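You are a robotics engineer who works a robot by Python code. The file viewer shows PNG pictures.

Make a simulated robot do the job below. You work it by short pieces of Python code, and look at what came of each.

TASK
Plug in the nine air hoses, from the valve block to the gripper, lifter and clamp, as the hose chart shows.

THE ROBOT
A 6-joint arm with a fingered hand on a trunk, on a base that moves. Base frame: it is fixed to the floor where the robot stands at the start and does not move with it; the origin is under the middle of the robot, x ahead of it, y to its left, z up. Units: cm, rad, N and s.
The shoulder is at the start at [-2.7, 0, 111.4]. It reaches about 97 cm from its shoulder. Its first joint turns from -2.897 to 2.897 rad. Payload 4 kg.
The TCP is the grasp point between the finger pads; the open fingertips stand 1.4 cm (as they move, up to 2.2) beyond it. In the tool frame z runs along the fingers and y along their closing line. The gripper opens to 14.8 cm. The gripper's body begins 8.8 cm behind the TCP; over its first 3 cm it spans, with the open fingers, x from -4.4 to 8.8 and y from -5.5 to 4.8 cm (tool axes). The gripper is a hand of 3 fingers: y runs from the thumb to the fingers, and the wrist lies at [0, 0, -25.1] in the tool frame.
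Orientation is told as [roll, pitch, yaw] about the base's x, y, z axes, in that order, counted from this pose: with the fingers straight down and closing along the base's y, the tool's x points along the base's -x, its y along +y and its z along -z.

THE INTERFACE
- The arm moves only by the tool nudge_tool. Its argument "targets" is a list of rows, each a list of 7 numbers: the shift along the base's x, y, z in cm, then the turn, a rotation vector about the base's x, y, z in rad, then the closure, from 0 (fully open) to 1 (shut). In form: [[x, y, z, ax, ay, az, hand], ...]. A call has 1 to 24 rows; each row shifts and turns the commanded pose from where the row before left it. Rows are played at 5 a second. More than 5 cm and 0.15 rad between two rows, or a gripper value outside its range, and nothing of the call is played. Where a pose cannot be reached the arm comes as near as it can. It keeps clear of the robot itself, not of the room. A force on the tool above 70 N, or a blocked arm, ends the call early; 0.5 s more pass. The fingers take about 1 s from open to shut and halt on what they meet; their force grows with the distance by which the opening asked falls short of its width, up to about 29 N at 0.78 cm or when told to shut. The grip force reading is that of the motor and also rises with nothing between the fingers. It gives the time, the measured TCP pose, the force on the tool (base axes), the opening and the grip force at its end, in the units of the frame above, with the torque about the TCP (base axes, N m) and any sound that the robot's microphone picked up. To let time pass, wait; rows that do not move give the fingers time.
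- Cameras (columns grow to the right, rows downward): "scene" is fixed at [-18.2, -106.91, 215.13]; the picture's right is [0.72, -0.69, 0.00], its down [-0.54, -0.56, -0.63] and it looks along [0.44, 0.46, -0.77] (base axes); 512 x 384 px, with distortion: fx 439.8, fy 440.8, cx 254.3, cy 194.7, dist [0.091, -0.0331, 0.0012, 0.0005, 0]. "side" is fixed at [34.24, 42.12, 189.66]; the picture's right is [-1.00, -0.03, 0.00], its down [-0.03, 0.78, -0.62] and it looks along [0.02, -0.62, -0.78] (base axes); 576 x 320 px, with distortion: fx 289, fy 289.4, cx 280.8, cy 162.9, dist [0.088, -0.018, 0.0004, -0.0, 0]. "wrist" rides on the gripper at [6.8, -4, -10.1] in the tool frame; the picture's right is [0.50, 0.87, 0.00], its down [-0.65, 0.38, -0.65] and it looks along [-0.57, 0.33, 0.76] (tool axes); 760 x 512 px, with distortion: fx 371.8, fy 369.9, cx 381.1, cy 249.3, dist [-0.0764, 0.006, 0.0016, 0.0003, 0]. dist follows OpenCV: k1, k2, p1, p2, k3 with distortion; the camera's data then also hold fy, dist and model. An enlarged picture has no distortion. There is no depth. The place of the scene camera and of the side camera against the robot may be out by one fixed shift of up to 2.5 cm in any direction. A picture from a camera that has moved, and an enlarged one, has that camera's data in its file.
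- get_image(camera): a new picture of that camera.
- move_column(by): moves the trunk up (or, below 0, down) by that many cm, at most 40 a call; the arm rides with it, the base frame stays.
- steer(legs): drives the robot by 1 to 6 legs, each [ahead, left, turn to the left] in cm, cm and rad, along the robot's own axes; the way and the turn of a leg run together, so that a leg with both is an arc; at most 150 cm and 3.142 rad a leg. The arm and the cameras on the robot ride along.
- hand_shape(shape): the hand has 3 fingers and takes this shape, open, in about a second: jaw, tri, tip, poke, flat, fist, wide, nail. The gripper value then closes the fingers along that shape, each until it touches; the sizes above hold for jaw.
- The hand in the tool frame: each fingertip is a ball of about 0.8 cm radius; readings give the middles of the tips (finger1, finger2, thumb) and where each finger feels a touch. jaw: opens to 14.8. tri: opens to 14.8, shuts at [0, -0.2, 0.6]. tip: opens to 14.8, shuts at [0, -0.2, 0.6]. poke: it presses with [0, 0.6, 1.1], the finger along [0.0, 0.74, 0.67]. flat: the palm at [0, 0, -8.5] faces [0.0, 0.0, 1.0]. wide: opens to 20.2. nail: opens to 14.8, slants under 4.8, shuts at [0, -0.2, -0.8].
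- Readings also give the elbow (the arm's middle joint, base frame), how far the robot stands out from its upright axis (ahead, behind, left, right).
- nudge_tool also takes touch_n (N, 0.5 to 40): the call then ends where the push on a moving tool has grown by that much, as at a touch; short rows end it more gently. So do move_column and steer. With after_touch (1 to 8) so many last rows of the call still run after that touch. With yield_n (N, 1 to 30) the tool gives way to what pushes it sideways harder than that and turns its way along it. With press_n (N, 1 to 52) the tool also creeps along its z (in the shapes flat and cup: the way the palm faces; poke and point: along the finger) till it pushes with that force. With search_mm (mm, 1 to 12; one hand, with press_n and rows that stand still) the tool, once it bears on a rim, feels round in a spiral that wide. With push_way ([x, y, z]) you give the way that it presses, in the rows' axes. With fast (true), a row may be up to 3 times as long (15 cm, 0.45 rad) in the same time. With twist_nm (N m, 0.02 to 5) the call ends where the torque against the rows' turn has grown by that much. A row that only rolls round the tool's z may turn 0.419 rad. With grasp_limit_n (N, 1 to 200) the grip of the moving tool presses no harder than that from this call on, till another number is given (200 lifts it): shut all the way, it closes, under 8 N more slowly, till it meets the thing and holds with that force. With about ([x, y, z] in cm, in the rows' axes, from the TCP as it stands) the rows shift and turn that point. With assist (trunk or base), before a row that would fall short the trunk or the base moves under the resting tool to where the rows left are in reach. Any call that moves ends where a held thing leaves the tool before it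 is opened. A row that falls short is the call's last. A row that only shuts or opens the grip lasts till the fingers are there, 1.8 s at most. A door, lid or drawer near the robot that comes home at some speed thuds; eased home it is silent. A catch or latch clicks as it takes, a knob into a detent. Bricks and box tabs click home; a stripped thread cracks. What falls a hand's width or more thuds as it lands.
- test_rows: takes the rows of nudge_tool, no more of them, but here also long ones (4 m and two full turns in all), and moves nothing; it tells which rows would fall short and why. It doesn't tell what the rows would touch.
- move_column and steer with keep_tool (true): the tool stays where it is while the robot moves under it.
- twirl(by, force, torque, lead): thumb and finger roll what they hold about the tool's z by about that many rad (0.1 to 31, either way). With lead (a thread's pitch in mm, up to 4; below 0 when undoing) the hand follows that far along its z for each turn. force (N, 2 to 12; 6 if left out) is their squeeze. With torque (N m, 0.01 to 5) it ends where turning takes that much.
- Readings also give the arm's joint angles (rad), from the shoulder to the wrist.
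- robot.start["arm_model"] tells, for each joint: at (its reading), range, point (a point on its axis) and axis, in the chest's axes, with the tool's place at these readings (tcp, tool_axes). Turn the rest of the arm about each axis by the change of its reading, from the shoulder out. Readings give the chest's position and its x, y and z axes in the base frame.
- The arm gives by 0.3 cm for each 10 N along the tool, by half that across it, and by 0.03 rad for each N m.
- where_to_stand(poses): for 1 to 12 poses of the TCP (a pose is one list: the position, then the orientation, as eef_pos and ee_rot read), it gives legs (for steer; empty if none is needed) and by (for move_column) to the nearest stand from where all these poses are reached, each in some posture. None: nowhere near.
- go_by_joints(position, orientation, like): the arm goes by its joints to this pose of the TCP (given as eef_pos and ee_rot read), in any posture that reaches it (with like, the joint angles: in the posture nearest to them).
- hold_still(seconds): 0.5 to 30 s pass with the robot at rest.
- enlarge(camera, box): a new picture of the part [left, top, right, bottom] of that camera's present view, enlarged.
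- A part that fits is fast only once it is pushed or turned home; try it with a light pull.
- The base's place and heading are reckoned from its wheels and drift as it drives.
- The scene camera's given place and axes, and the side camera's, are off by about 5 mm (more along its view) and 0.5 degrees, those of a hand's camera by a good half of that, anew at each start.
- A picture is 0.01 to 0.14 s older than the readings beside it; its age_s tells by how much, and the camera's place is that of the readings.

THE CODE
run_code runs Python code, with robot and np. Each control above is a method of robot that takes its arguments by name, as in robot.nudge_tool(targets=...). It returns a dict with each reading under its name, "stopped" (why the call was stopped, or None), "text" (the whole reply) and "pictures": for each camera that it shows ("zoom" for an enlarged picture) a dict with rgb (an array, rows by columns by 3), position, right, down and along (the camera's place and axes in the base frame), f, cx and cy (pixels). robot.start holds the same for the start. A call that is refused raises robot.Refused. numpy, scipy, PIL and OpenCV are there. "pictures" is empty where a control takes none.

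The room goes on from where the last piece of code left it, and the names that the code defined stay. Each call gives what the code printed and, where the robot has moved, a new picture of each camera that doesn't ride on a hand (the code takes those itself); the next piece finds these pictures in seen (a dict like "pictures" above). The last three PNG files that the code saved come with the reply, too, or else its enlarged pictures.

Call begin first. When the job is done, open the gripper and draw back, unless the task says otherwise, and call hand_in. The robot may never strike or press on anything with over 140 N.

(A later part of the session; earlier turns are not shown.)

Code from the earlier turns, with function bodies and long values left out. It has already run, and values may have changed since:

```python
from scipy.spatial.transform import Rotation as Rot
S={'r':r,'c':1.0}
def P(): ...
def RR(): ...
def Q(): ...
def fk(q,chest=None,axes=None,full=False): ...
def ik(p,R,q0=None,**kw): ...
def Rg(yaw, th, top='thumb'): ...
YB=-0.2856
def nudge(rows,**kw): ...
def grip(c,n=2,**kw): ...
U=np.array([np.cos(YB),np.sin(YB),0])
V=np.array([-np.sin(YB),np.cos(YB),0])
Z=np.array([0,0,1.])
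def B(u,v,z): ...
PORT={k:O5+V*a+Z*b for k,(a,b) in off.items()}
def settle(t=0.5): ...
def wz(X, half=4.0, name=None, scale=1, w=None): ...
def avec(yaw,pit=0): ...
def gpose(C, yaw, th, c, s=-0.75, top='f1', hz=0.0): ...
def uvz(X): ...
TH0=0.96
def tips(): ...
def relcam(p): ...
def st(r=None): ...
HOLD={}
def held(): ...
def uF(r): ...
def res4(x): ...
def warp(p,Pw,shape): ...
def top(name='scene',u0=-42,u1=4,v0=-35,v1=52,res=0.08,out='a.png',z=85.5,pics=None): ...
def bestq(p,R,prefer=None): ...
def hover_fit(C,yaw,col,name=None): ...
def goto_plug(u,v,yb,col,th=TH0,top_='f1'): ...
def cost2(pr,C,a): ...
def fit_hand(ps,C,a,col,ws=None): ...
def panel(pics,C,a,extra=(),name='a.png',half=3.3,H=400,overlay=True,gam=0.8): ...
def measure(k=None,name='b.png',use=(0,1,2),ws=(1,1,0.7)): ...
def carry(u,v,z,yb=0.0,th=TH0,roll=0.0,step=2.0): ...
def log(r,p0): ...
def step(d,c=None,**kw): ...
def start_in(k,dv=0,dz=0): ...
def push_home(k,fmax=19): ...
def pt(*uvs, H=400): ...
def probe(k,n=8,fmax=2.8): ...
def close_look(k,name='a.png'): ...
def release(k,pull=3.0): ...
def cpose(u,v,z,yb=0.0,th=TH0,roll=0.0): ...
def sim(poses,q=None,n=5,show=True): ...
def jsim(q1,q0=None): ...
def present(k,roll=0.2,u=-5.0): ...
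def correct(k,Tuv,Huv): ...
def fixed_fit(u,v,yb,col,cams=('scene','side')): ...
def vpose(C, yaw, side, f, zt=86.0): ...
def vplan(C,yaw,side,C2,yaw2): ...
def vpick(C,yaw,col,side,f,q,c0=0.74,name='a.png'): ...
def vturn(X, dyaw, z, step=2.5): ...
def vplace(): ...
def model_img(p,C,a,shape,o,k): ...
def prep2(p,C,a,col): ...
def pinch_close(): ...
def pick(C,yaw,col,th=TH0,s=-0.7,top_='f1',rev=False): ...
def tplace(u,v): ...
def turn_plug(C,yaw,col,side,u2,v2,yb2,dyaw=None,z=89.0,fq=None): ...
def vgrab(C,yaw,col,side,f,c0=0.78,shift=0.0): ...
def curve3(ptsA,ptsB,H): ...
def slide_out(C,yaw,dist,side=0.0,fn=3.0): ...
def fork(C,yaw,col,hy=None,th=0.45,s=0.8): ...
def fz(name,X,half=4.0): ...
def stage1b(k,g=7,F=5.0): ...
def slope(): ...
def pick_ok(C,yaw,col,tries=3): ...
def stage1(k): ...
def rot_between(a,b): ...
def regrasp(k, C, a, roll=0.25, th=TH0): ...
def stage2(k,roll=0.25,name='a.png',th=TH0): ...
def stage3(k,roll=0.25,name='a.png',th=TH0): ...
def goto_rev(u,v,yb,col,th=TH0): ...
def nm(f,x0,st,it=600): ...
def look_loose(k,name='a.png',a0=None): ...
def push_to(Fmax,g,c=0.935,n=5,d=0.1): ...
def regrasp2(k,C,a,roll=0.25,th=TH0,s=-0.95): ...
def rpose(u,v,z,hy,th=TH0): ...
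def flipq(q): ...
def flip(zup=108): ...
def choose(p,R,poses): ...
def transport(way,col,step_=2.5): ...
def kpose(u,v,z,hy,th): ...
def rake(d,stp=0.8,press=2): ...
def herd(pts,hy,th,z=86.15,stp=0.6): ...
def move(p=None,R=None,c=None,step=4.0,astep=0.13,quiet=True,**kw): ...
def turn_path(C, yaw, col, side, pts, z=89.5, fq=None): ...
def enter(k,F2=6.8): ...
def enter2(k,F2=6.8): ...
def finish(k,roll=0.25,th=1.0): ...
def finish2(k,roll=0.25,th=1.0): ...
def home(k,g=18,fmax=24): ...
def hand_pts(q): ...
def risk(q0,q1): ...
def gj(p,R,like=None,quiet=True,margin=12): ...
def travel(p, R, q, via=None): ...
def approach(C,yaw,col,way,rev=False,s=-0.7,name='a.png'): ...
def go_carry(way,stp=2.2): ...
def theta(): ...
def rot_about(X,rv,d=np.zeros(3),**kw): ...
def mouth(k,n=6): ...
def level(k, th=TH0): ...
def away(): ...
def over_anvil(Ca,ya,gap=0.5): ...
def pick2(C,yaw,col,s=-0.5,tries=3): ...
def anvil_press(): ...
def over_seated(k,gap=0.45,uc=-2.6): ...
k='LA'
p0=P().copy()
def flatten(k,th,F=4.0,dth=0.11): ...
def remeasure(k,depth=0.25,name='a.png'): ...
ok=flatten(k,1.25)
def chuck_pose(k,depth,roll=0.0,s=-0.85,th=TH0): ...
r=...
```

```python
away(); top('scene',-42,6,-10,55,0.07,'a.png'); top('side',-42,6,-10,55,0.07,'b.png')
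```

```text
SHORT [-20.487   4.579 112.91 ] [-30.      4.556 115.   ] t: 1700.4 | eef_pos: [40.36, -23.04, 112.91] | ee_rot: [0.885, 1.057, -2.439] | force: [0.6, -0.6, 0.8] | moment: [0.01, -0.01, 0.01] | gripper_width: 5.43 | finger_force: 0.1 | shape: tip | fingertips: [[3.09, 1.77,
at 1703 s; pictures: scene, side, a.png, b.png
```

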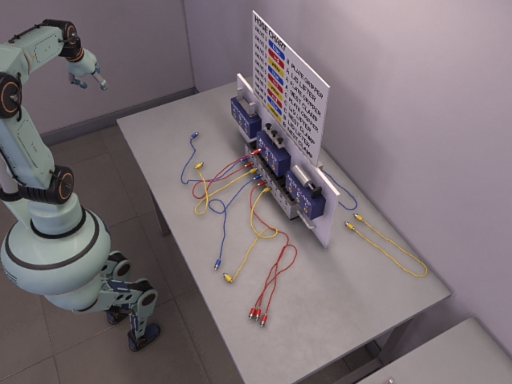

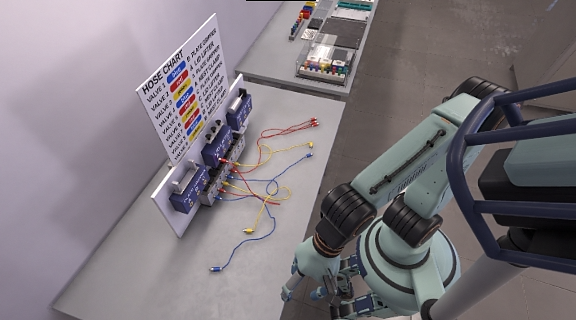

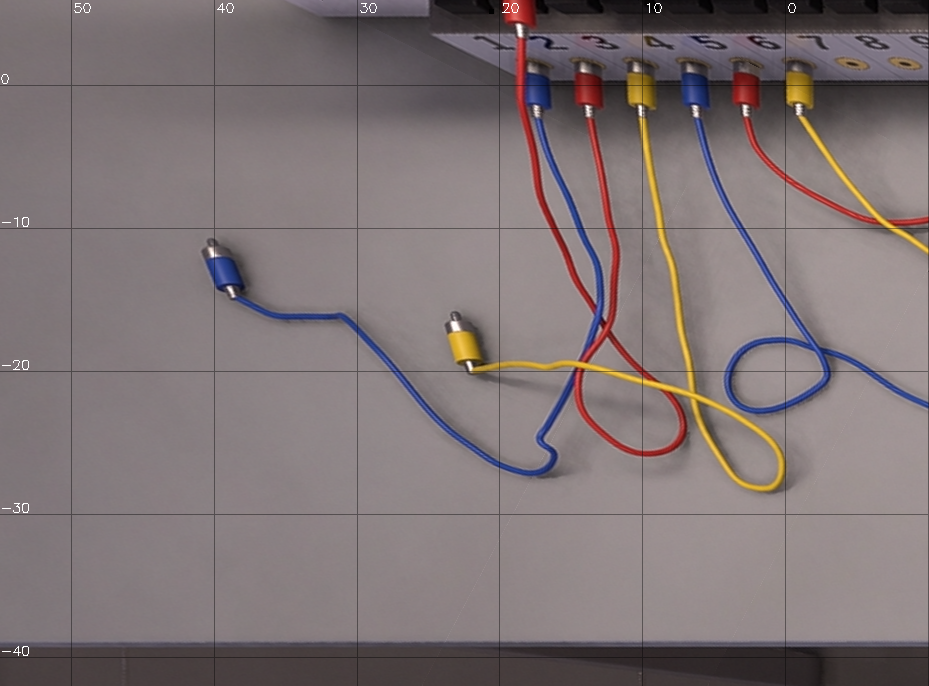

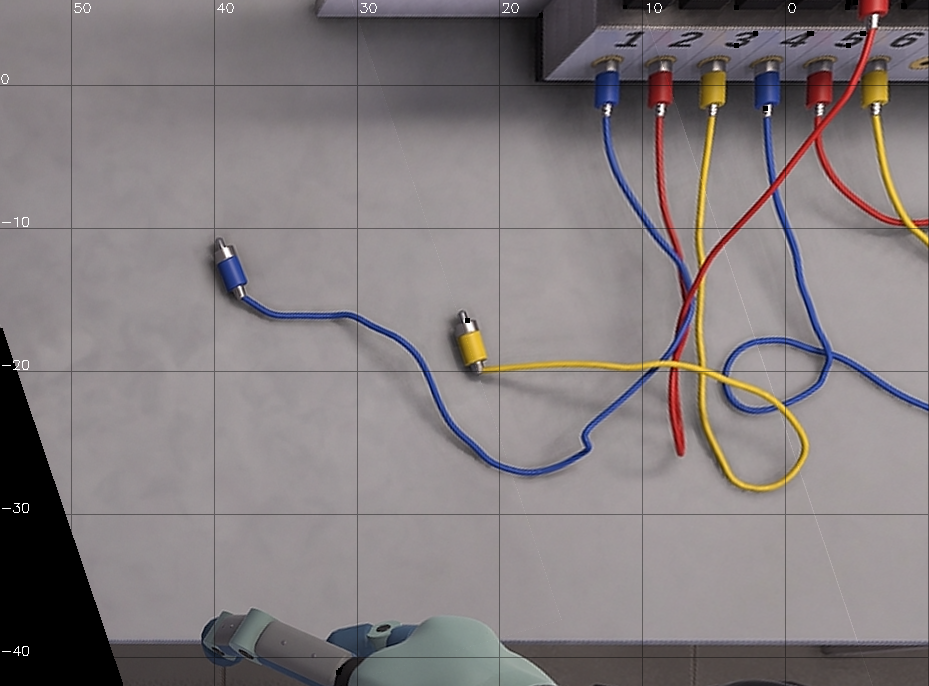

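```python
def over_seated(k,gap=0.3,uc=-2.55,yb=0.0):
    v_=uvz(PORT[k])[1]; X=B(uc,v_-0.4*yb,89.14+1.46+gap); R=Rg(YB+yb,TH0,'f1')
    p=P().copy(); p[2]=max(p[2],92.8); move(p,step=2); move(X-U*1.5+Z*1.0-R@HOLD['C'],R,step=2,astep=0.08); move(X-U*0.4+Z*0.2-R@HOLD['C'],R,step=1); settle(); measure(None,'b.png')
    C,a=held(); dy=yb-np.arctan2(a@V,a@U); d=X-C; print('off',np.round([d@U,d@V,d[2]],2),'dyaw %.2f'%dy,'slope',slope())
    rot_about(C,Z*dy,d,step=0.5); settle(); return X
def cage(kv,yb=0.0):
    X=over_seated(kv,yb=yb); p0=P().copy(); HOLD['p0']=p0
    for i in range(8):
        r=step(-Z*0.17,0.91,grasp_limit_n=3)
        if r['force'][2]>2.2 or tips()[1:,2].mean()<89.9: break
    log(r,p0); print(tips()[1:,2],slope())
    if r['force'][2]<1.5: print('no rest under it'); return False
    for i in range(6):
        r=step(-Z*0.15+U*0.03,0.9,grasp_limit_n=1.5); log(r,p0); tp=tips(); sl=slope(); print('   side tips z',np.round(tp[1:,2],2),'slope',sl)
        if r['force'][2]>7 or tp[1:,2].mean()<89.7 or (sl is not None and sl<-16): break
    r=step(Z*0.05,1.0,grasp_limit_n=5); r=step(Z*0.4,1.0,grasp_limit_n=8); log(r,p0); print(slope())
    move(P()+Z*2.0-U*1.0,step=0.6); move(P()+Z*2.0-U*3.5,step=1.5); settle(); st(); print(slope())
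    if S['r']['gripper_width']<1.0: return False
    HOLD['C']=HOLD['C']+np.array([0.3,0.17,-0.25]); measure(None,'c.png'); return True
C,yaw=fixed_fit(-18,22.5,0.35,'y'); k='GA'
way=[(-12,20,93,0,0),(-2.6,14.4,91,-0.15,0),(-9,20,99,0,0.0),(-6,25.8,101.5,0,0.05),(-2,25.8,101.5,0,0.05)]
C,yaw=approach(C,yaw,'y',way,s=-0.85)
if pick2(C,yaw,'y',s=-0.85):
    if cage('V1',-0.15):
        if go_carry(way[2:4]): present(k,roll=0.05); print(slope())
```

```text
fixed fit [-18.042  22.225  85.63 ] yaw_b 0.28 err 0.19
[ 0.213  0.62   0.     2.452 -0.211 -1.036  1.065] [ 0.058  0.381  0.     1.955  0.506 -0.326  0.745] err 0.000 roll travel 0.89 min|q5| 0.33
Traceback (most recent call last):
  File "code171", line 22, in <module>
    C,yaw=approach(C,yaw,'y',way,s=-0.85)
          ~~~~~~~~^^^^^^^^^^^^^^^^^^^^^^^
  File "code153", line 42, in approach
    ph=p+Z*9-avec(ya)*3; qh,e=ik(ph,R,q); grip(0.6,1); travel(ph,R,qh); move(p+Z*4.5-avec(ya)*3,R,c=0.55)
                                                       ~~~~~~^^^^^^^^^
  File "code153", line 27, in travel
    if w>0.01: raise RuntimeError('via not reachable %.2f'%w)
               ^^^^^^^^^^^^^^^^^^^^^^^^^^^^^^^^^^^^^^^^^^^^^^
RuntimeError: via not reachable 0.11
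at 1704 s; pictures: scene, side, 2153_zoom.png, 2154_zoom.png
```

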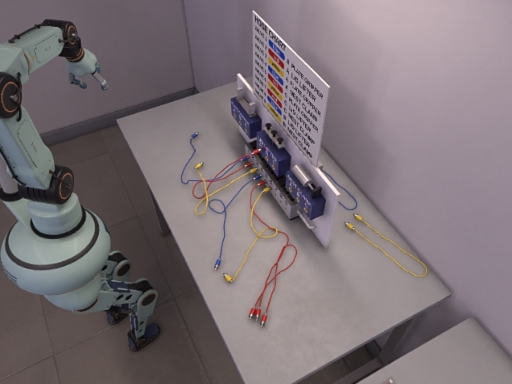

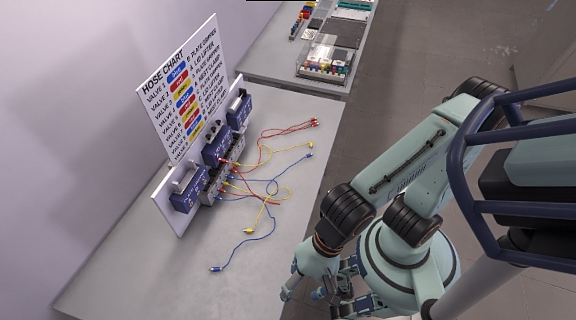

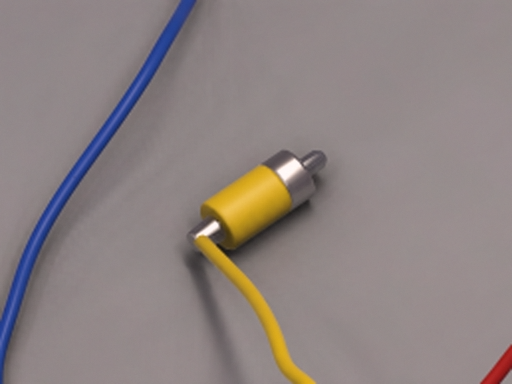

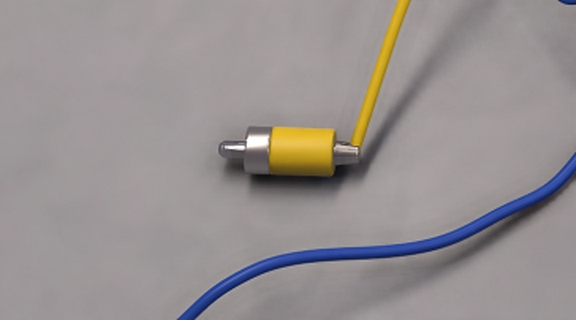

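```python
def steeper(R,d):
    z=R[:,2]; ax=np.cross(z,-Z); n=np.linalg.norm(ax)
    return R if n<1e-3 else Rot.from_rotvec(ax/n*min(d,np.arcsin(min(n,1)))).as_matrix()@R
def travel(p,R,q):
    u_,v_,z_=uvz(p); q0=np.array(q,float); opts=[]
    for uu,zz,ds in [(-30,114,0),(-26,114,0),(-26,112,0.2),(-22,114,0),(-22,112,0.2),(-26,112,0.4),(-22,108,0.1)]:
        ps=B(min(u_,uu),v_,max(z_+4,zz)); Rs=steeper(R,ds); qs,w=sim([(ps,Rs)],q0,n=12,show=False)
        if w<0.01 and abs(qs[5])>0.15 and qs[3]<2.5: opts.append((ps,Rs,qs))
    if not opts: raise RuntimeError('no via')
    cu=uvz(P()); ps,Rs,qs=opts[0]
    qc,wc=sim([(ps,Rs)],n=12,show=False)
    if wc<0.01 and np.abs(qc-qs).max()<0.1 and cu[0]<-12 and cu[2]>100 and np.abs(Q()-qs).max()<1.5: move(ps,Rs,step=4)
    else:
        if cu[0]>-22 or cu[2]<110:
            r=move(B(min(cu[0],-24),cu[1],max(cu[2],114)),steeper(RR(),0.25),step=3)
            if r['stopped']: raise RuntimeError('stopped')
        ps,Rs,qs=max(opts,key=lambda o:min(risk(Q(),o[2]),18)); print('risk %.1f'%risk(Q(),qs)); gj(ps,Rs,like=qs)
    r=move(p,R,step=3)
    if r['stopped']: raise RuntimeError('stopped')
def away():
    u_,v_,z_=uvz(P()); move(P()-U*5+Z*4,step=3); move(B(min(u_-5,-24),v_,max(z_+4,115)),steeper(RR(),0.4),step=4)
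    gj([30,22,120],Rg(0.7,0.4,'f1'),like=[-0.7,-0.22,0,1.995,-0.122,0.9,1.115])
C,yaw=approach(C,yaw,'y',way,s=-0.85)
if pick2(C,yaw,'y',s=-0.85):
    if cage('V1',-0.15):
        if go_carry(way[2:4]): present(k,roll=0.05); print(slope())
```

```text
[ 0.213  0.62   0.     2.452 -0.211 -1.036  1.065] [ 0.058  0.381  0.     1.954  0.507 -0.326  0.745] err 0.000 roll travel 0.89 min|q5| 0.33
risk 18.0
SHORT [-21.652  21.144 103.57 ] [-21.688  21.183  95.759] t: 1708.0 | eef_pos: [44.01, -6.84, 103.57] | ee_rot: [0.618, 0.79, -2.368] | force: [0.2, -0.2, -1.2] | moment: [-0.02, 0.01, 0.0] | gripper_width: 5.79 | finger_force: 0.1 | shape: tip | fingertips: [[3.29, 1.81, 0
SHORT [-21.468  21.157 102.59 ] [-21.688  21.183  91.259] t: 1708.6 | eef_pos: [44.19, -6.88, 102.59] | ee_rot: [0.618, 0.782, -2.366] | force: [0.5, 0.3, -0.8] | moment: [0.02, -0.01, -0.05] | gripper_width: 6.57 | finger_force: 0.0 | shape: tip | fingertips: [[3.53, 2.13,
plug uvz [-18.434  21.674  85.63 ] yaw_b 0.87 err 0.000
[ 0.246  0.047  0.     2.56  -0.38  -0.585  1.258]
plug uvz [-17.515  22.396  85.63 ] yaw_b 0.37 err 0.055
touch at tips z [89.396 86.86  86.659] None
odd touch
at 1717 s; pictures: scene, side, a.png
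```

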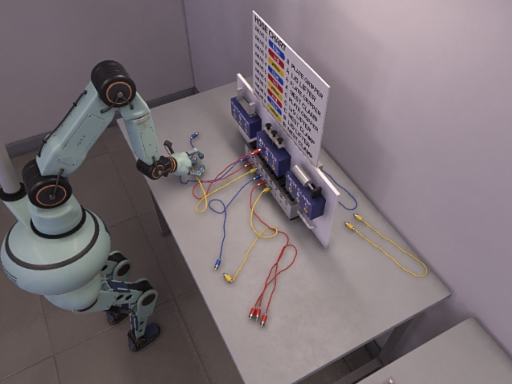

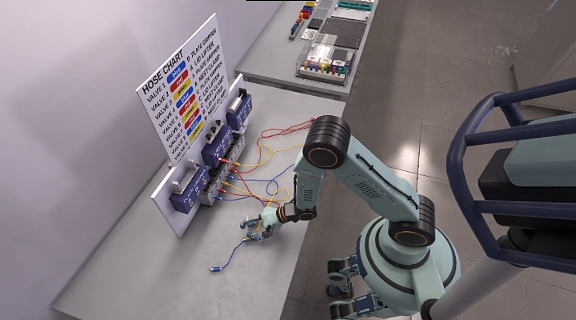

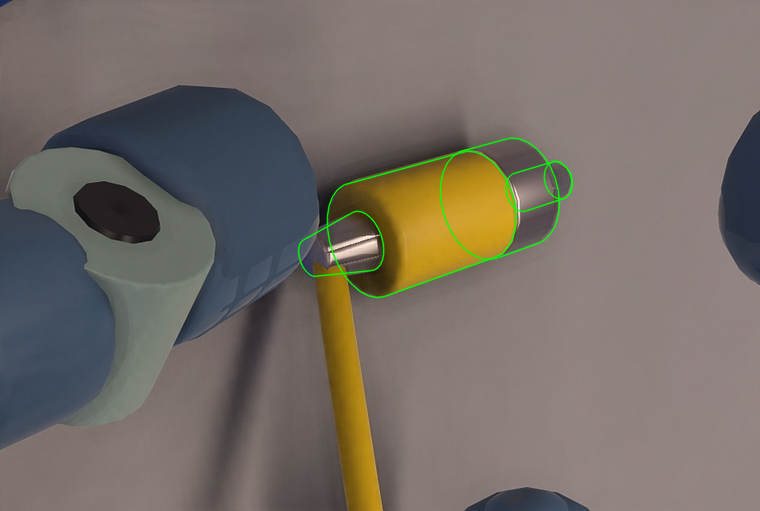

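```python
st(); print(Q()); print(S['r']['text'][:900])
X=B(-17.7,22.3,86); pics=[fz('scene',X,6),fz('side',X,6),relcam(wz(X,4))]; panel(pics,X,U,name='a.png',half=4.5,overlay=False)
X=B(-24,20,90); pics=[fz('scene',X,14),fz('side',X,14)]; panel(pics,X,U,name='b.png',half=13,H=600,overlay=False)
```

```text
pos=[47.77, -6.87, 88.01] F=[-0.6, -0.6, -0.1] w=2.88 gf=0.0 tips=[[1.91, 1.02, 0.69], [-1.86, 1.15, 0.53], [-0.07, -2.23, 0.67]] touch=None STOP stopped in row 5: the force on the tool changed by as much as was aske
[ 0.264  0.586  0.     2.428 -0.358 -0.986  1.082]
t: 1717.2
eef_pos: [47.77, -6.87, 88.01]
ee_rot: [0.627, 0.791, -2.275]
force: [-0.6, -0.6, -0.1]
moment: [0.01, -0.01, 0.01]
gripper_width: 2.88
finger_force: 0.0
shape: tip
fingertips: [[1.91, 1.02, 0.69], [-1.86, 1.15, 0.53], [-0.07, -2.23, 0.67]]
joint angles: [0.264, 0.586, 0.0, 2.428, -0.358, -0.986, 1.082]
elbow: [23.98, -6.54, 137.17]
joints allow a turn about the tool's z of: [1.92, -4.014]
trunk travel left (down, up): [-26.4, 5.3]
robot x, y, heading: [0.01, -0.52, -0.003]
stands out: [50.5, 28.5, 36.0, 26.0]
chest position: [-5.67, 0.1, 111.79]
chest axes: [[0.9897, -0.0028, -0.143], [0.0029, 1.0, 0.0], [0.143, -0.0004, 0.9897]]
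stops so far: 1, the hardest at 74 N
stopped in row 5: the force on the tool changed by as much as was asked; the commanded pose now lies on the row's line, as far along as the tool got
at 1717 s; pictures: a.png, b.png
```

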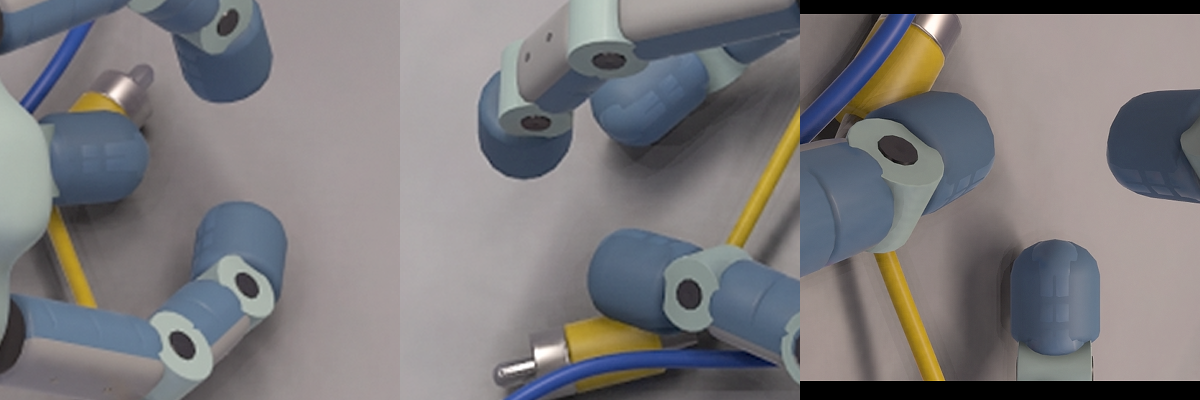

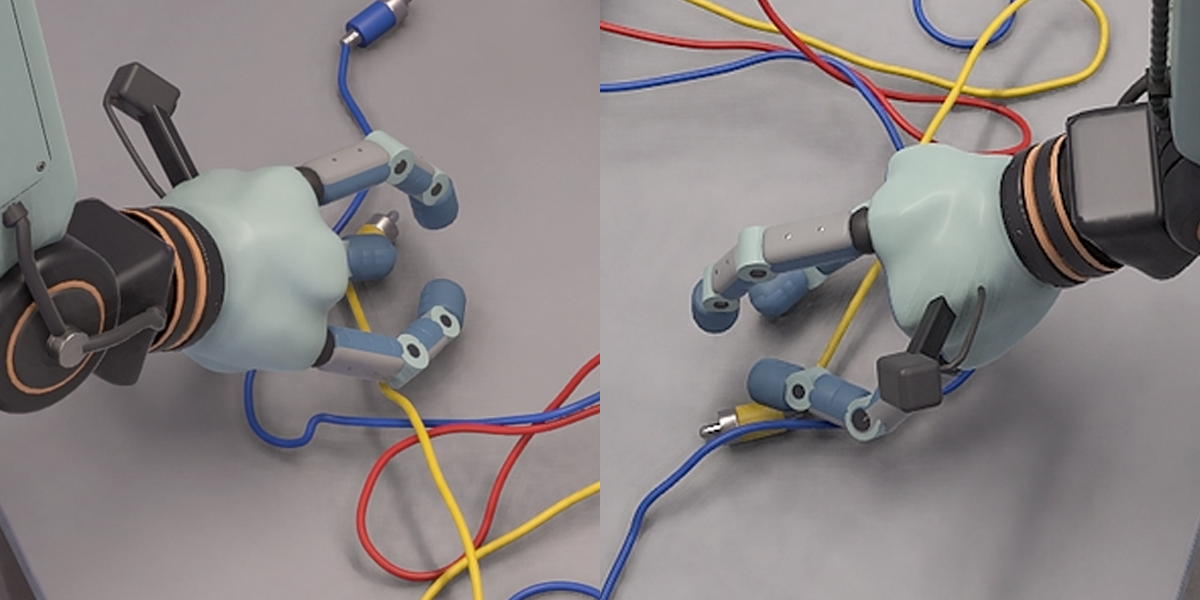

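```python
move(P()+Z*4+U*1,step=1); move(P()+Z*14,steeper(RR(),0.5),c=0.6,step=3); away(); top('scene',-36,0,-5,50,0.06,'a.png'); top('side',-36,0,-5,50,0.06,'b.png')
```

```text
SHORT [-17.135  21.853 102.49 ] [-17.154  22.161 106.07 ] t: 1720.4 | eef_pos: [48.54, -7.46, 102.49] | ee_rot: [0.326, 0.504, -2.451] | force: [0.0, 0.1, -0.3] | moment: [0.01, -0.02, -0.01] | gripper_width: 5.98 | finger_force: 0.1 | shape: tip | fingertips: [[3.21, 1.79,
SHORT [-19.922  21.851 104.2  ] [-22.135  21.853 106.49 ] t: 1721.2 | eef_pos: [45.87, -6.66, 104.2] | ee_rot: [0.327, 0.517, -2.448] | force: [0.1, -0.3, 0.4] | moment: [0.0, 0.01, 0.0] | gripper_width: 5.98 | finger_force: 0.1 | shape: tip | fingertips: [[3.21, 1.79, 0.58
SHORT [-19.87   21.888 104.38 ] [-24.     21.853 115.   ] t: 1721.5 | eef_pos: [45.93, -6.64, 104.38] | ee_rot: [0.329, 0.517, -2.448] | force: [0.3, -0.1, -0.6] | moment: [-0.02, 0.02, -0.01] | gripper_width: 5.98 | finger_force: 0.1 | shape: tip | fingertips: [[3.21, 1.79
at 1725 s; pictures: scene, side, a.png, b.png
```

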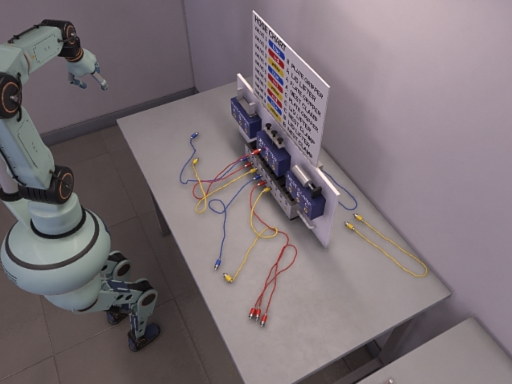

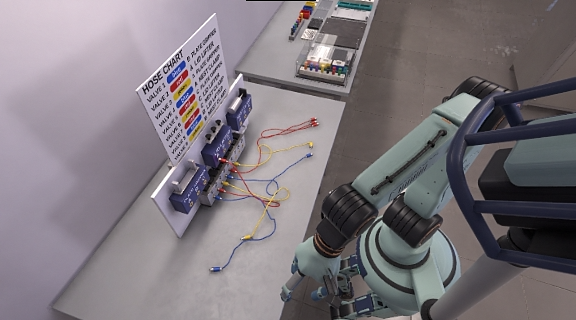

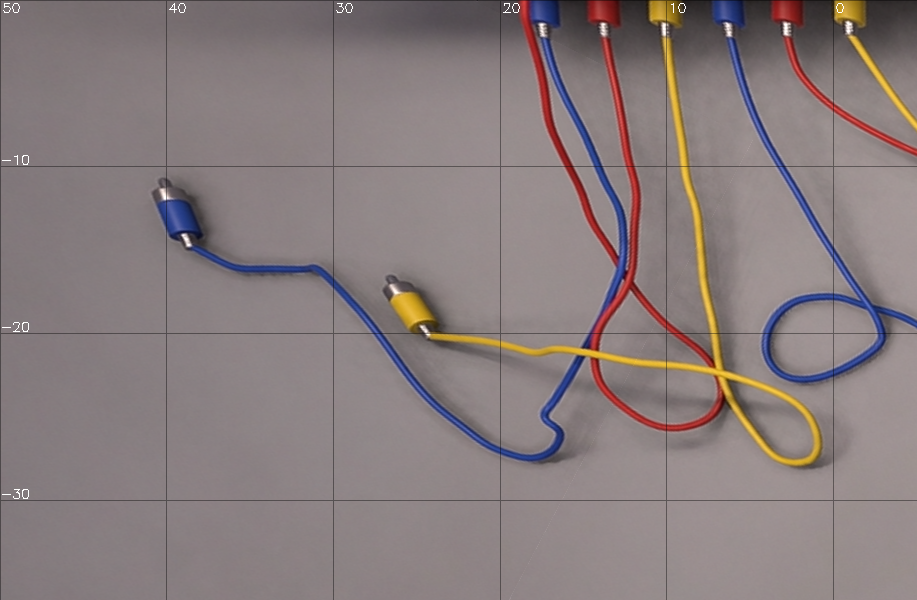

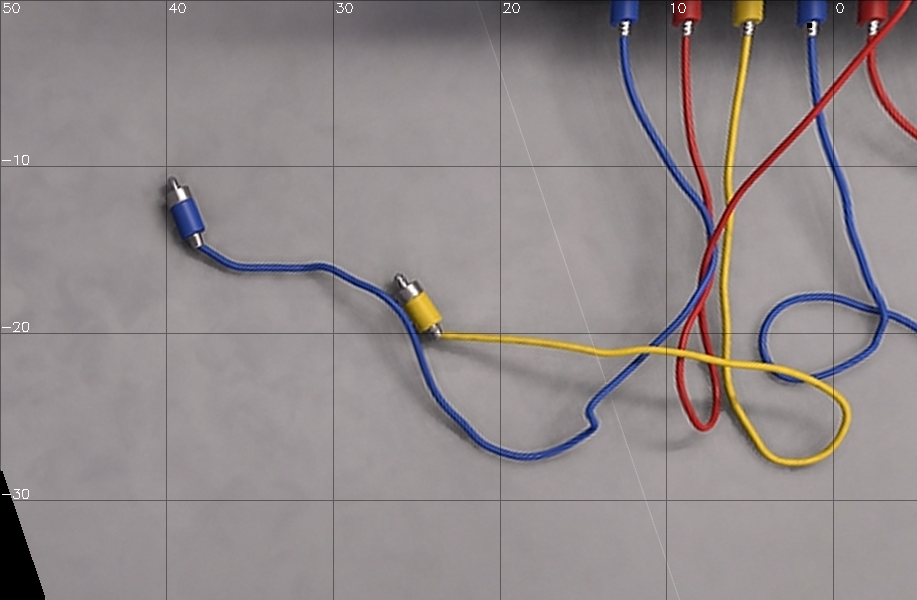

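```python
def clamp_go(Hh,hy,th,ends):
    R=Rg(YB+hy,th,'f1'); p=Hh-R@np.array([0,0,0.6]); q=choose(p,R,ends)
    ph=p+Z*7-avec(YB+hy)*2; qh,e=ik(ph,R,q); grip(0.8,1); travel(ph,R,qh)
    move(p+Z*2.4-avec(YB+hy)*0.5,R,c=0.85,step=1.5); settle()
    pics=[fz('scene',Hh,5),fz('side',Hh,5),relcam(wz(Hh,4))]; HOLD['pics']=pics; panel(pics,Hh,U,name='a.png',half=4,overlay=False); return p,R
R2=Rg(YB+0.25,0.7,'f1')
p,R=clamp_go(B(-20.8,20.3,87.0),1.35,0.7,[(B(-19,21,94),Rg(YB+1.2,0.7,'f1')),(B(-10,24,94),R2),(B(-13,23,87.3),R2)])
```

```text
[ 0.511  0.605  0.     1.997  1.18   0.853 -1.531] [ 0.173  0.529  0.     2.169  2.862  0.408 -1.922] err 0.006 roll travel 1.68 min|q5| 0.20
[ 0.511  0.605  0.     1.997 -1.961 -0.852  1.611] [ 0.169  0.529  0.     2.17  -0.256 -0.408  1.201] err 0.000 roll travel 1.70 min|q5| 0.20
risk 11.1
Traceback (most recent call last):
  File "code175", line 7, in <module>
    p,R=clamp_go(B(-20.8,20.3,87.0),1.35,0.7,[(B(-19,21,94),Rg(YB+1.2,0.7,'f1')),(B(-10,24,94),R2),(B(-13,23,87.3),R2)])
        ~~~~~~~~^^^^^^^^^^^^^^^^^^^^^^^^^^^^^^^^^^^^^^^^^^^^^^^^^^^^^^^^^^^^^^^^^^^^^^^^^^^^^^^^^^^^^^^^^^^^^^^^^^^^^^^^
  File "code175", line 3, in clamp_go
    ph=p+Z*7-avec(YB+hy)*2; qh,e=ik(ph,R,q); grip(0.8,1); travel(ph,R,qh)
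                                                          ~~~~~~^^^^^^^^^
  File "code172", line 17, in travel
    ps,Rs,qs=max(opts,key=lambda o:min(risk(Q(),o[2]),18)); print('risk %.1f'%risk(Q(),qs)); gj(ps,Rs,like=qs)
                                                                                             ~~^^^^^^^^^^^^^^^
  File "code153", line 19, in gj
    if w<margin: raise RuntimeError('joint move too near: %.1f'%w)
                 ^^^^^^^^^^^^^^^^^^^^^^^^^^^^^^^^^^^^^^^^^^^^^^^^^
RuntimeError: joint move too near: 11.1
at 1726 s; pictures: scene, side
```

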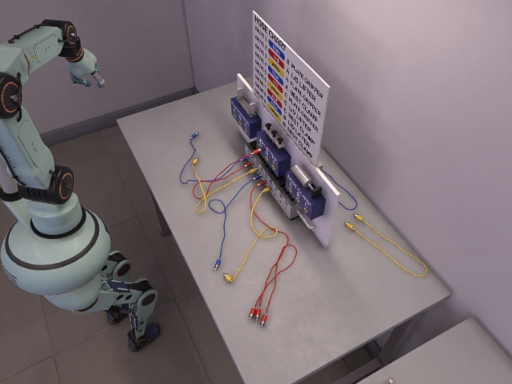

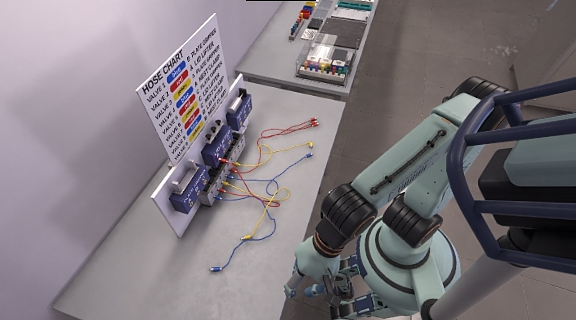

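```python
def gq(q,margin=12):
    q=np.array(q,float)
    if risk(Q(),q)<15:
        best=None
        for b in (-0.9,-1.2,1.7):
            qa=Q().copy(); qa[0]=b; qb=q.copy(); qb[0]=b; w=min(risk(Q(),qa),risk(qa,qb),risk(qb,q))
            if best is None or w>best[0]+1: best=(w,qa,qb)
        w,qa,qb=best; print('two-step risk %.1f'%w)
        if w>risk(Q(),q):
            if abs(qa[0]-Q()[0])>0.35: gj(*fk(qa),like=qa,margin=margin)
            gj(*fk(qb),like=qb,margin=margin)
    gj(*fk(q),like=q,margin=margin)
def travel(p,R,q):
    u_,v_,z_=uvz(p); q0=np.array(q,float); opts=[]
    for uu,zz,ds in [(-30,114,0),(-26,114,0),(-26,112,0.2),(-22,114,0),(-22,112,0.2),(-26,112,0.4),(-22,108,0.1)]:
        ps=B(min(u_,uu),v_,max(z_+4,zz)); Rs=steeper(R,ds); qs,w=sim([(ps,Rs)],q0,n=12,show=False)
        if w<0.01 and abs(qs[5])>0.15 and qs[3]<2.5: opts.append((ps,Rs,qs))
    if not opts: raise RuntimeError('no via')
    cu=uvz(P()); ps,Rs,qs=opts[0]
    qc,wc=sim([(ps,Rs)],n=12,show=False)
    if wc<0.01 and np.abs(qc-qs).max()<0.1 and cu[0]<-12 and cu[2]>100 and np.abs(Q()-qs).max()<1.5: move(ps,Rs,step=4)
    else:
        if cu[0]>-22 or cu[2]<110:
            r=move(B(min(cu[0],-24),cu[1],max(cu[2],114)),steeper(RR(),0.25),step=3)
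            if r['stopped']: raise RuntimeError('stopped')
        ps,Rs,qs=max(opts,key=lambda o:min(risk(o[2],o[2]),20)); gq(qs)
    r=move(p,R,step=3)
    if r['stopped'] or np.linalg.norm(P()-p)>1.5: raise RuntimeError('stopped or short')
p,R=clamp_go(B(-20.8,20.3,87.0),1.35,0.7,[(B(-19,21,94),Rg(YB+1.2,0.7,'f1')),(B(-10,24,94),R2),(B(-13,23,87.3),R2)])
```

```text
[ 0.511  0.606  0.     1.996  1.18   0.853 -1.53 ] [ 0.173  0.529  0.     2.168  2.862  0.407 -1.922] err 0.006 roll travel 1.68 min|q5| 0.20
[ 0.51   0.606  0.     1.996 -1.962 -0.852  1.612] [ 0.169  0.529  0.     2.169 -0.256 -0.408  1.201] err 0.000 roll travel 1.71 min|q5| 0.20
two-step risk 24.6
at 1737 s; pictures: scene, side, a.png
```

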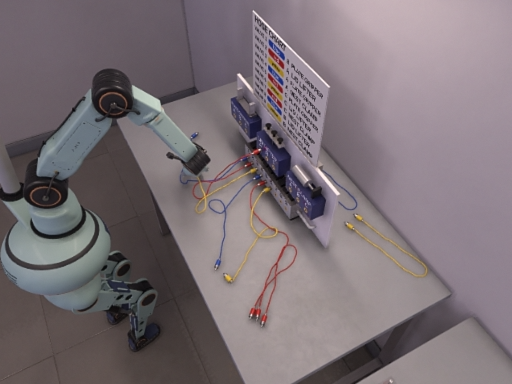

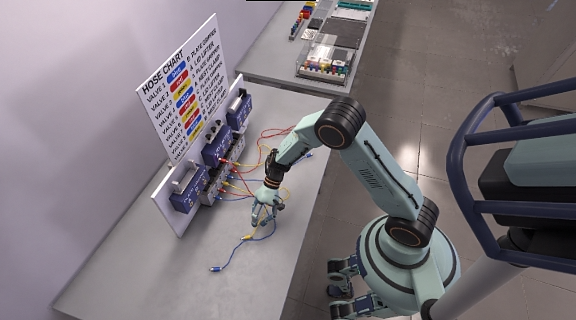

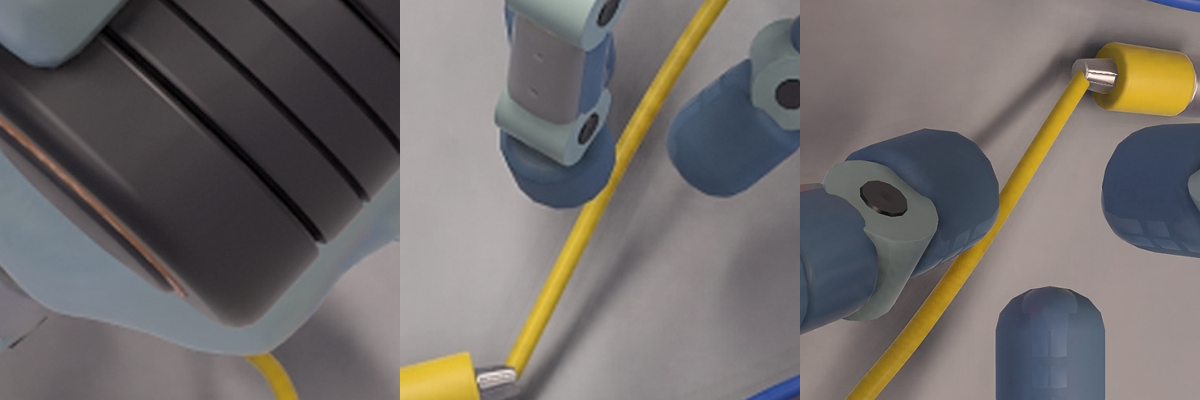

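```python
r=move(p-Z*0.15,R,c=0.87,step=0.5,touch_n=3.5); r=grip(1.0,3,grasp_limit_n=6); st()
move(P()+Z*7,step=1.5); settle()
X=P()+RR()[:,2]*2-Z*2; pics=[fz('scene',X,8),fz('side',X,8),relcam(wz(X,6))]; panel(pics,X,U,name='b.png',half=7,overlay=False)
R2=Rg(YB+0.25,0.75,'f1')
move(B(-9.5,24,95),R2,step=1.5,astep=0.08); settle(); move(B(-9.5,24,92),R2,step=1); settle()
move(B(-11,23.6,90),R2,step=0.6); move(B(-13.5,23,87.3),R2,step=0.6,touch_n=3.5); grip(0.8,2); move(P()+Z*5-U*0.5,c=0.6,step=1.5); settle()
X=B(-10,24,85.6); pics=[fz('scene',X,9),fz('side',X,9),relcam(wz(X,8))]; panel(pics,X,U,name='a.png',half=8,overlay=False); top('scene',-34,2,-5,50,0.07,'c.png')
```

```text
pos=[44.54, -8.3, 87.31] F=[-0.11, 0.12, -0.05] w=0.0 gf=5.5 tips=[[0.71, 0.35, 0.79], [-0.76, 0.5, 0.84], [-0.06, -0.81, 0.72]] touch=None
at 1758 s; pictures: scene, side, b.png, a.png, c.png
```

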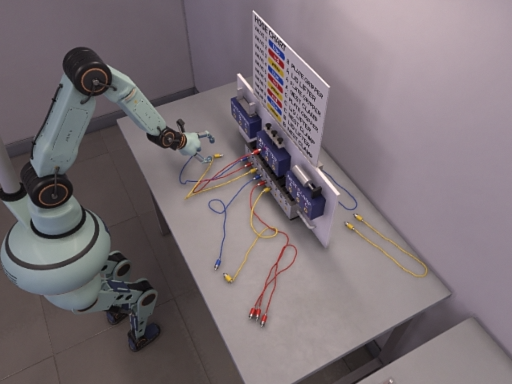

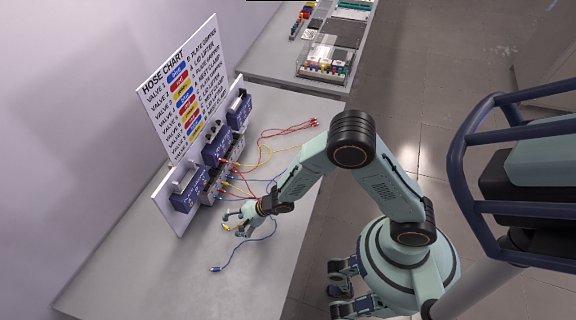

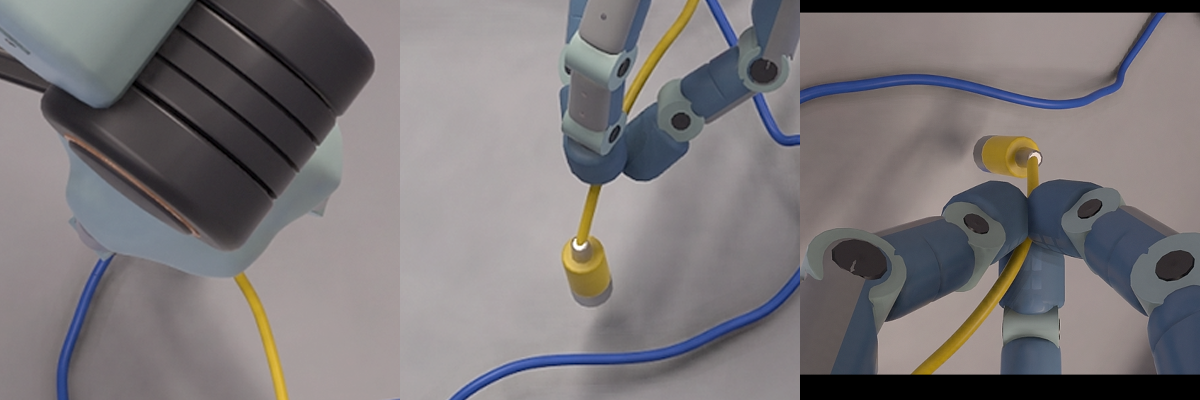

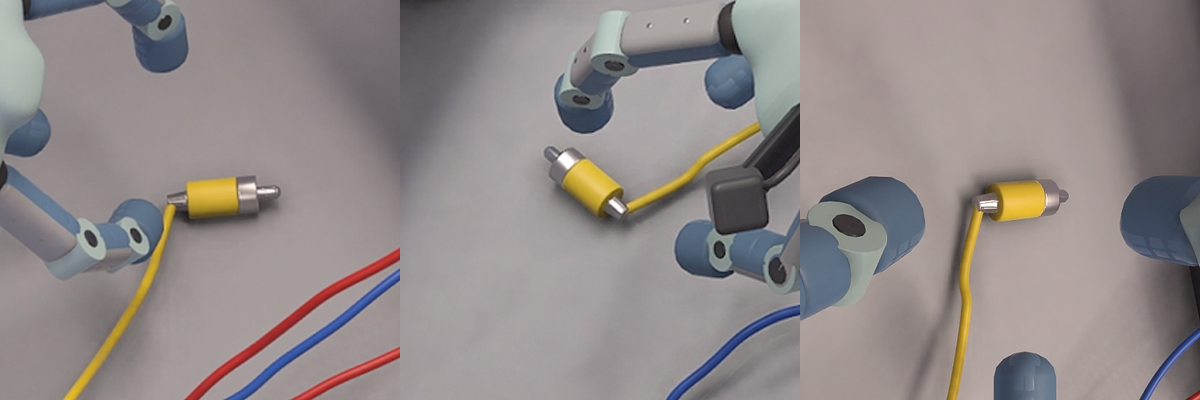

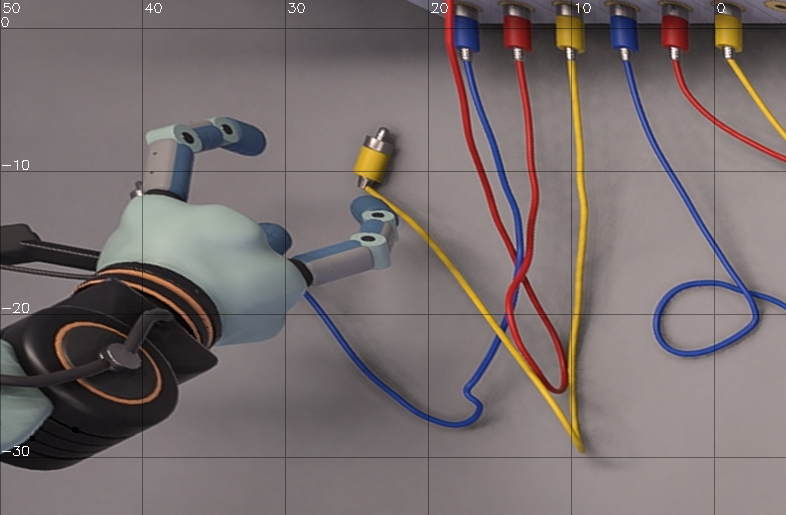

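```python
C,yaw=fixed_fit(-9,23.7,-0.4,'y')
p,R=gpose(C,yaw,TH0,0.74); sim([(p+Z*4.5-avec(yaw)*3,R),(p,R)]+[cpose(*a_[:4],roll=a_[4]) for a_ in way])
move(p+Z*4.5-avec(yaw)*3,R,c=0.55,step=2); C,yaw,e=hover_fit(C,yaw,'y')
if pick2(C,yaw,'y',s=-0.85):
    if cage('V1',-0.15):
        if go_carry(way[2:4]): present(k,roll=0.05); print(slope())
```

```text
fixed fit [-9.168 23.534 85.63 ] yaw_b -0.36 err 0.15
[-0.162  0.552  0.     2.14   1.023 -0.789  0.711] 0.000
[-0.11   0.69   0.     2.041  0.932 -0.792  0.773] 0.000
[ 0.123  0.422  0.     2.322  0.196 -0.705  1.008] 0.000
[ 0.21   0.589  0.     2.006  0.326 -0.561  0.927] 0.000
[ 0.139  0.301  0.     2.226  0.24  -0.492  0.939] 0.000
[ 0.031  0.312  0.     2.084  0.492 -0.389  0.781] 0.000
[ 0.053  0.384  0.     1.949  0.522 -0.325  0.732] 0.000
plug uvz [-9.036 23.525 85.63 ] yaw_b -0.36 err 0.040
plug uvz [-8.965 23.386 85.63 ] yaw_b -0.35 err 0.041
touch at tips z [88.633 85.883 85.943] [None, None, [-0.49, -2.33, 1.53]]
pos=[56.19, -7.84, 86.77] F=[0.41, 1.63, 4.74] w=1.82 gf=4.6 tips=[[0.91, 0.57, 0.32], [-1.11, 1.02, 0.45], [0.02, -1.41, 0.42]] touch=[None, [-0.91, 0.45, 0.59], [-0.31, -1.36, 0.93]]
[87.468 86.136 85.972]
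pos=[56.25, -7.87, 88.45] F=[-0.04, -0.04, -0.15] w=1.78 gf=4.7 tips=[[0.91, 0.57, 0.32], [-1.07, 0.92, 0.46], [-0.05, -1.52, 0.49]] touch=[None, [-0.9, 0.3, 0.73], [-0.28, -0.97, 0.57]]
slope 11
hand [-0.335 -0.158  1.041] [0.61  0.3   0.733] yaw_b -0.103 pitch 0.133 err [0.02, 0.065, 0.086] tip-port None
off [ 0.55 -0.24 -0.37] dyaw -0.05 slope 5
 d [ 0.033  0.031 -0.7  ] F [-0.4  0.2  3.2] gf 2.7 w 1.83 TTT  
[90.579 90.195] 5
 d [-0.028  0.023 -0.92 ] F [-1.2  0.5  4.7] gf 1.5 w 1.61 TTT  
   side tips z [90.16 89.92] slope 6
 d [ 0.012 -0.007 -1.15 ] F [-1.5  0.1  4.2] gf 1.6 w 1.78 TTT  
   side tips z [89.81 89.69] slope -11
 d [ 0.03  0.04 -1.2 ] F [-1.8 -0.2  5.2] gf 1.5 w 1.59 TTT  
   side tips z [89.81 89.66] slope -12
 d [ 0.241 -0.074 -1.22 ] F [-1.3  0.6  5.5] gf 1.3 w 1.8 TTT  
   side tips z [89.79 89.67] slope -18
 d [-0.012  0.038 -1.02 ] F [0.2 0.1 0.2] gf 7.8 w 1.77 TTT  
-17
pos=[55.65, -16.99, 94.7] F=[0.5, 0.24, 0.01] w=1.68 gf=6.1 tips=[[1.39, 0.73, 0.53], [-1.2, 0.78, 0.55], [0.03, -1.52, 0.43]] touch=[[1.02, 0.48, 1.1], [-0.82, 0.36, 0.37], [-0.16, -0.99, 0.35]]
-16
hand [-0.158  0.026  0.603] [0.547 0.398 0.737] yaw_b -0.269 pitch 0.130 err [0.014, 0.052, 0.112] tip-port None
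[-0.1 -0.9 -0.9] 6.0 -16 | [-0.1  0.3 -1. ] 6.9 -10 | 
hand [-0.153 -0.103  0.507] [0.567 0.362 0.74 ] yaw_b -0.033 pitch 0.121 err [0.023, 0.039, 0.101] tip-port [-2.591 -0.054  0.371]
pos=[63.09, -7.79, 102.16] F=[0.23, 0.41, 0.0] w=1.67 gf=5.8 tips=[[1.22, 0.67, 0.49], [-1.2, 0.79, 0.52], [0.05, -1.61, 0.48]] touch=[[0.97, 0.41, 1.12], [-0.72, 0.34, 0.36], [-0.18, -0.96, 0.39]]
[ 0.075  0.375  0.     1.89   0.789 -0.145  0.438]
hand [-0.252 -0.07   0.575] [0.439 0.4   0.805] yaw_b -0.100 pitch -0.113 err [0.045, 0.196, 0.106] tip-port [-0.562 -0.336 -0.202]
-17
at 1794 s; pictures: scene, side, c.png, b.png, a.png
```

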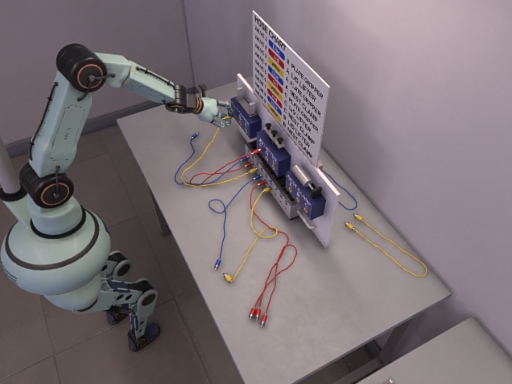

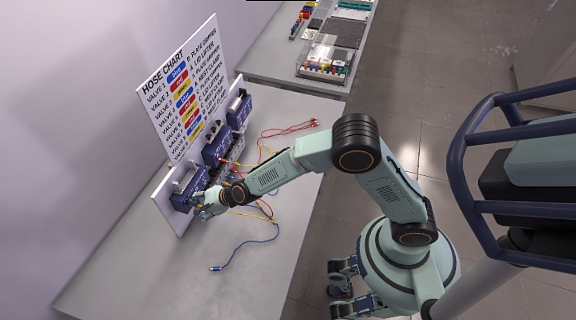

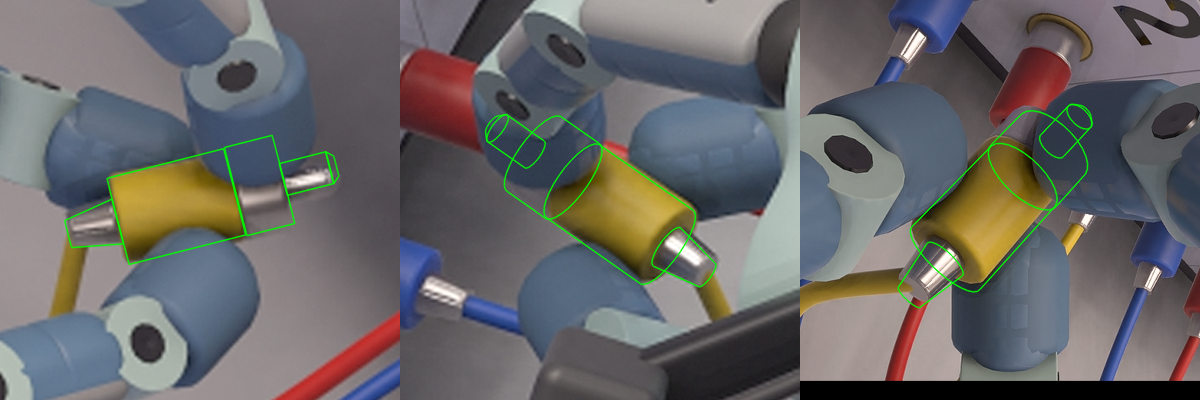

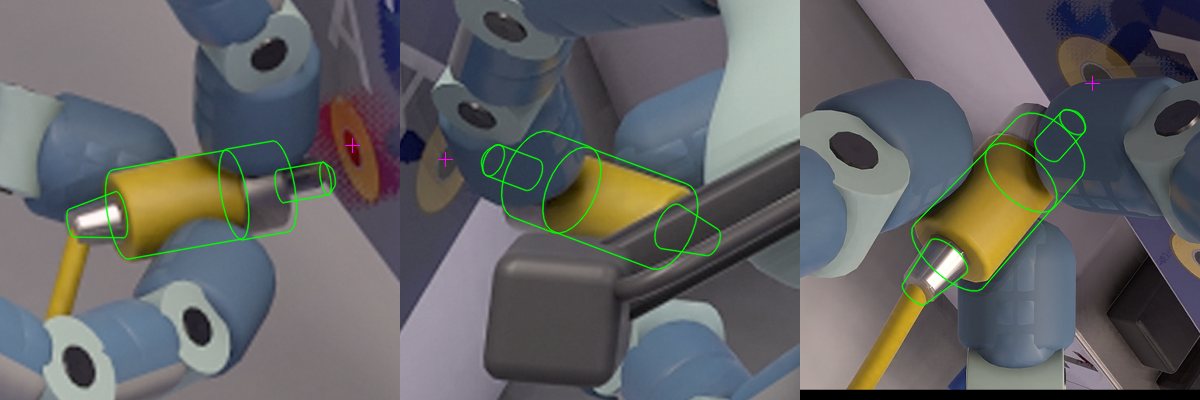

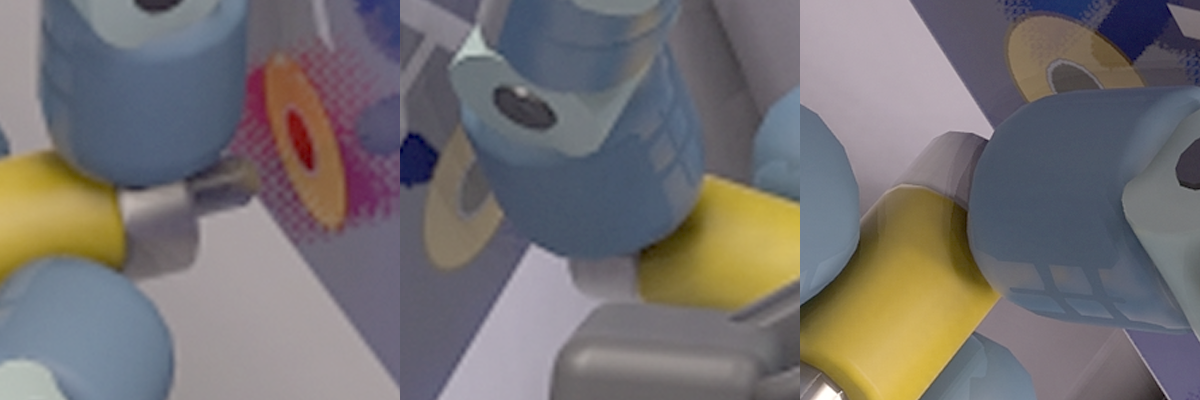

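```python
C,a=held(); rot_about(C,U*0.25,-U*0.2+Z*0.1,step=0.5,astep=0.06); settle(); print(Q(),theta(),slope()); close_look(k)
```

```text
[ 0.166  0.375  0.     1.923 -0.646 -0.229  1.991] 0.8884252196687483 -7
hand [-0.304 -0.153  0.526] [0.502 0.383 0.775] yaw_b -0.037 pitch -0.064 err [0.038, 0.047, 0.121] tip-port [-0.643 -0.041  0.045]
at 1796 s; pictures: scene, side, b.png, a.png
```

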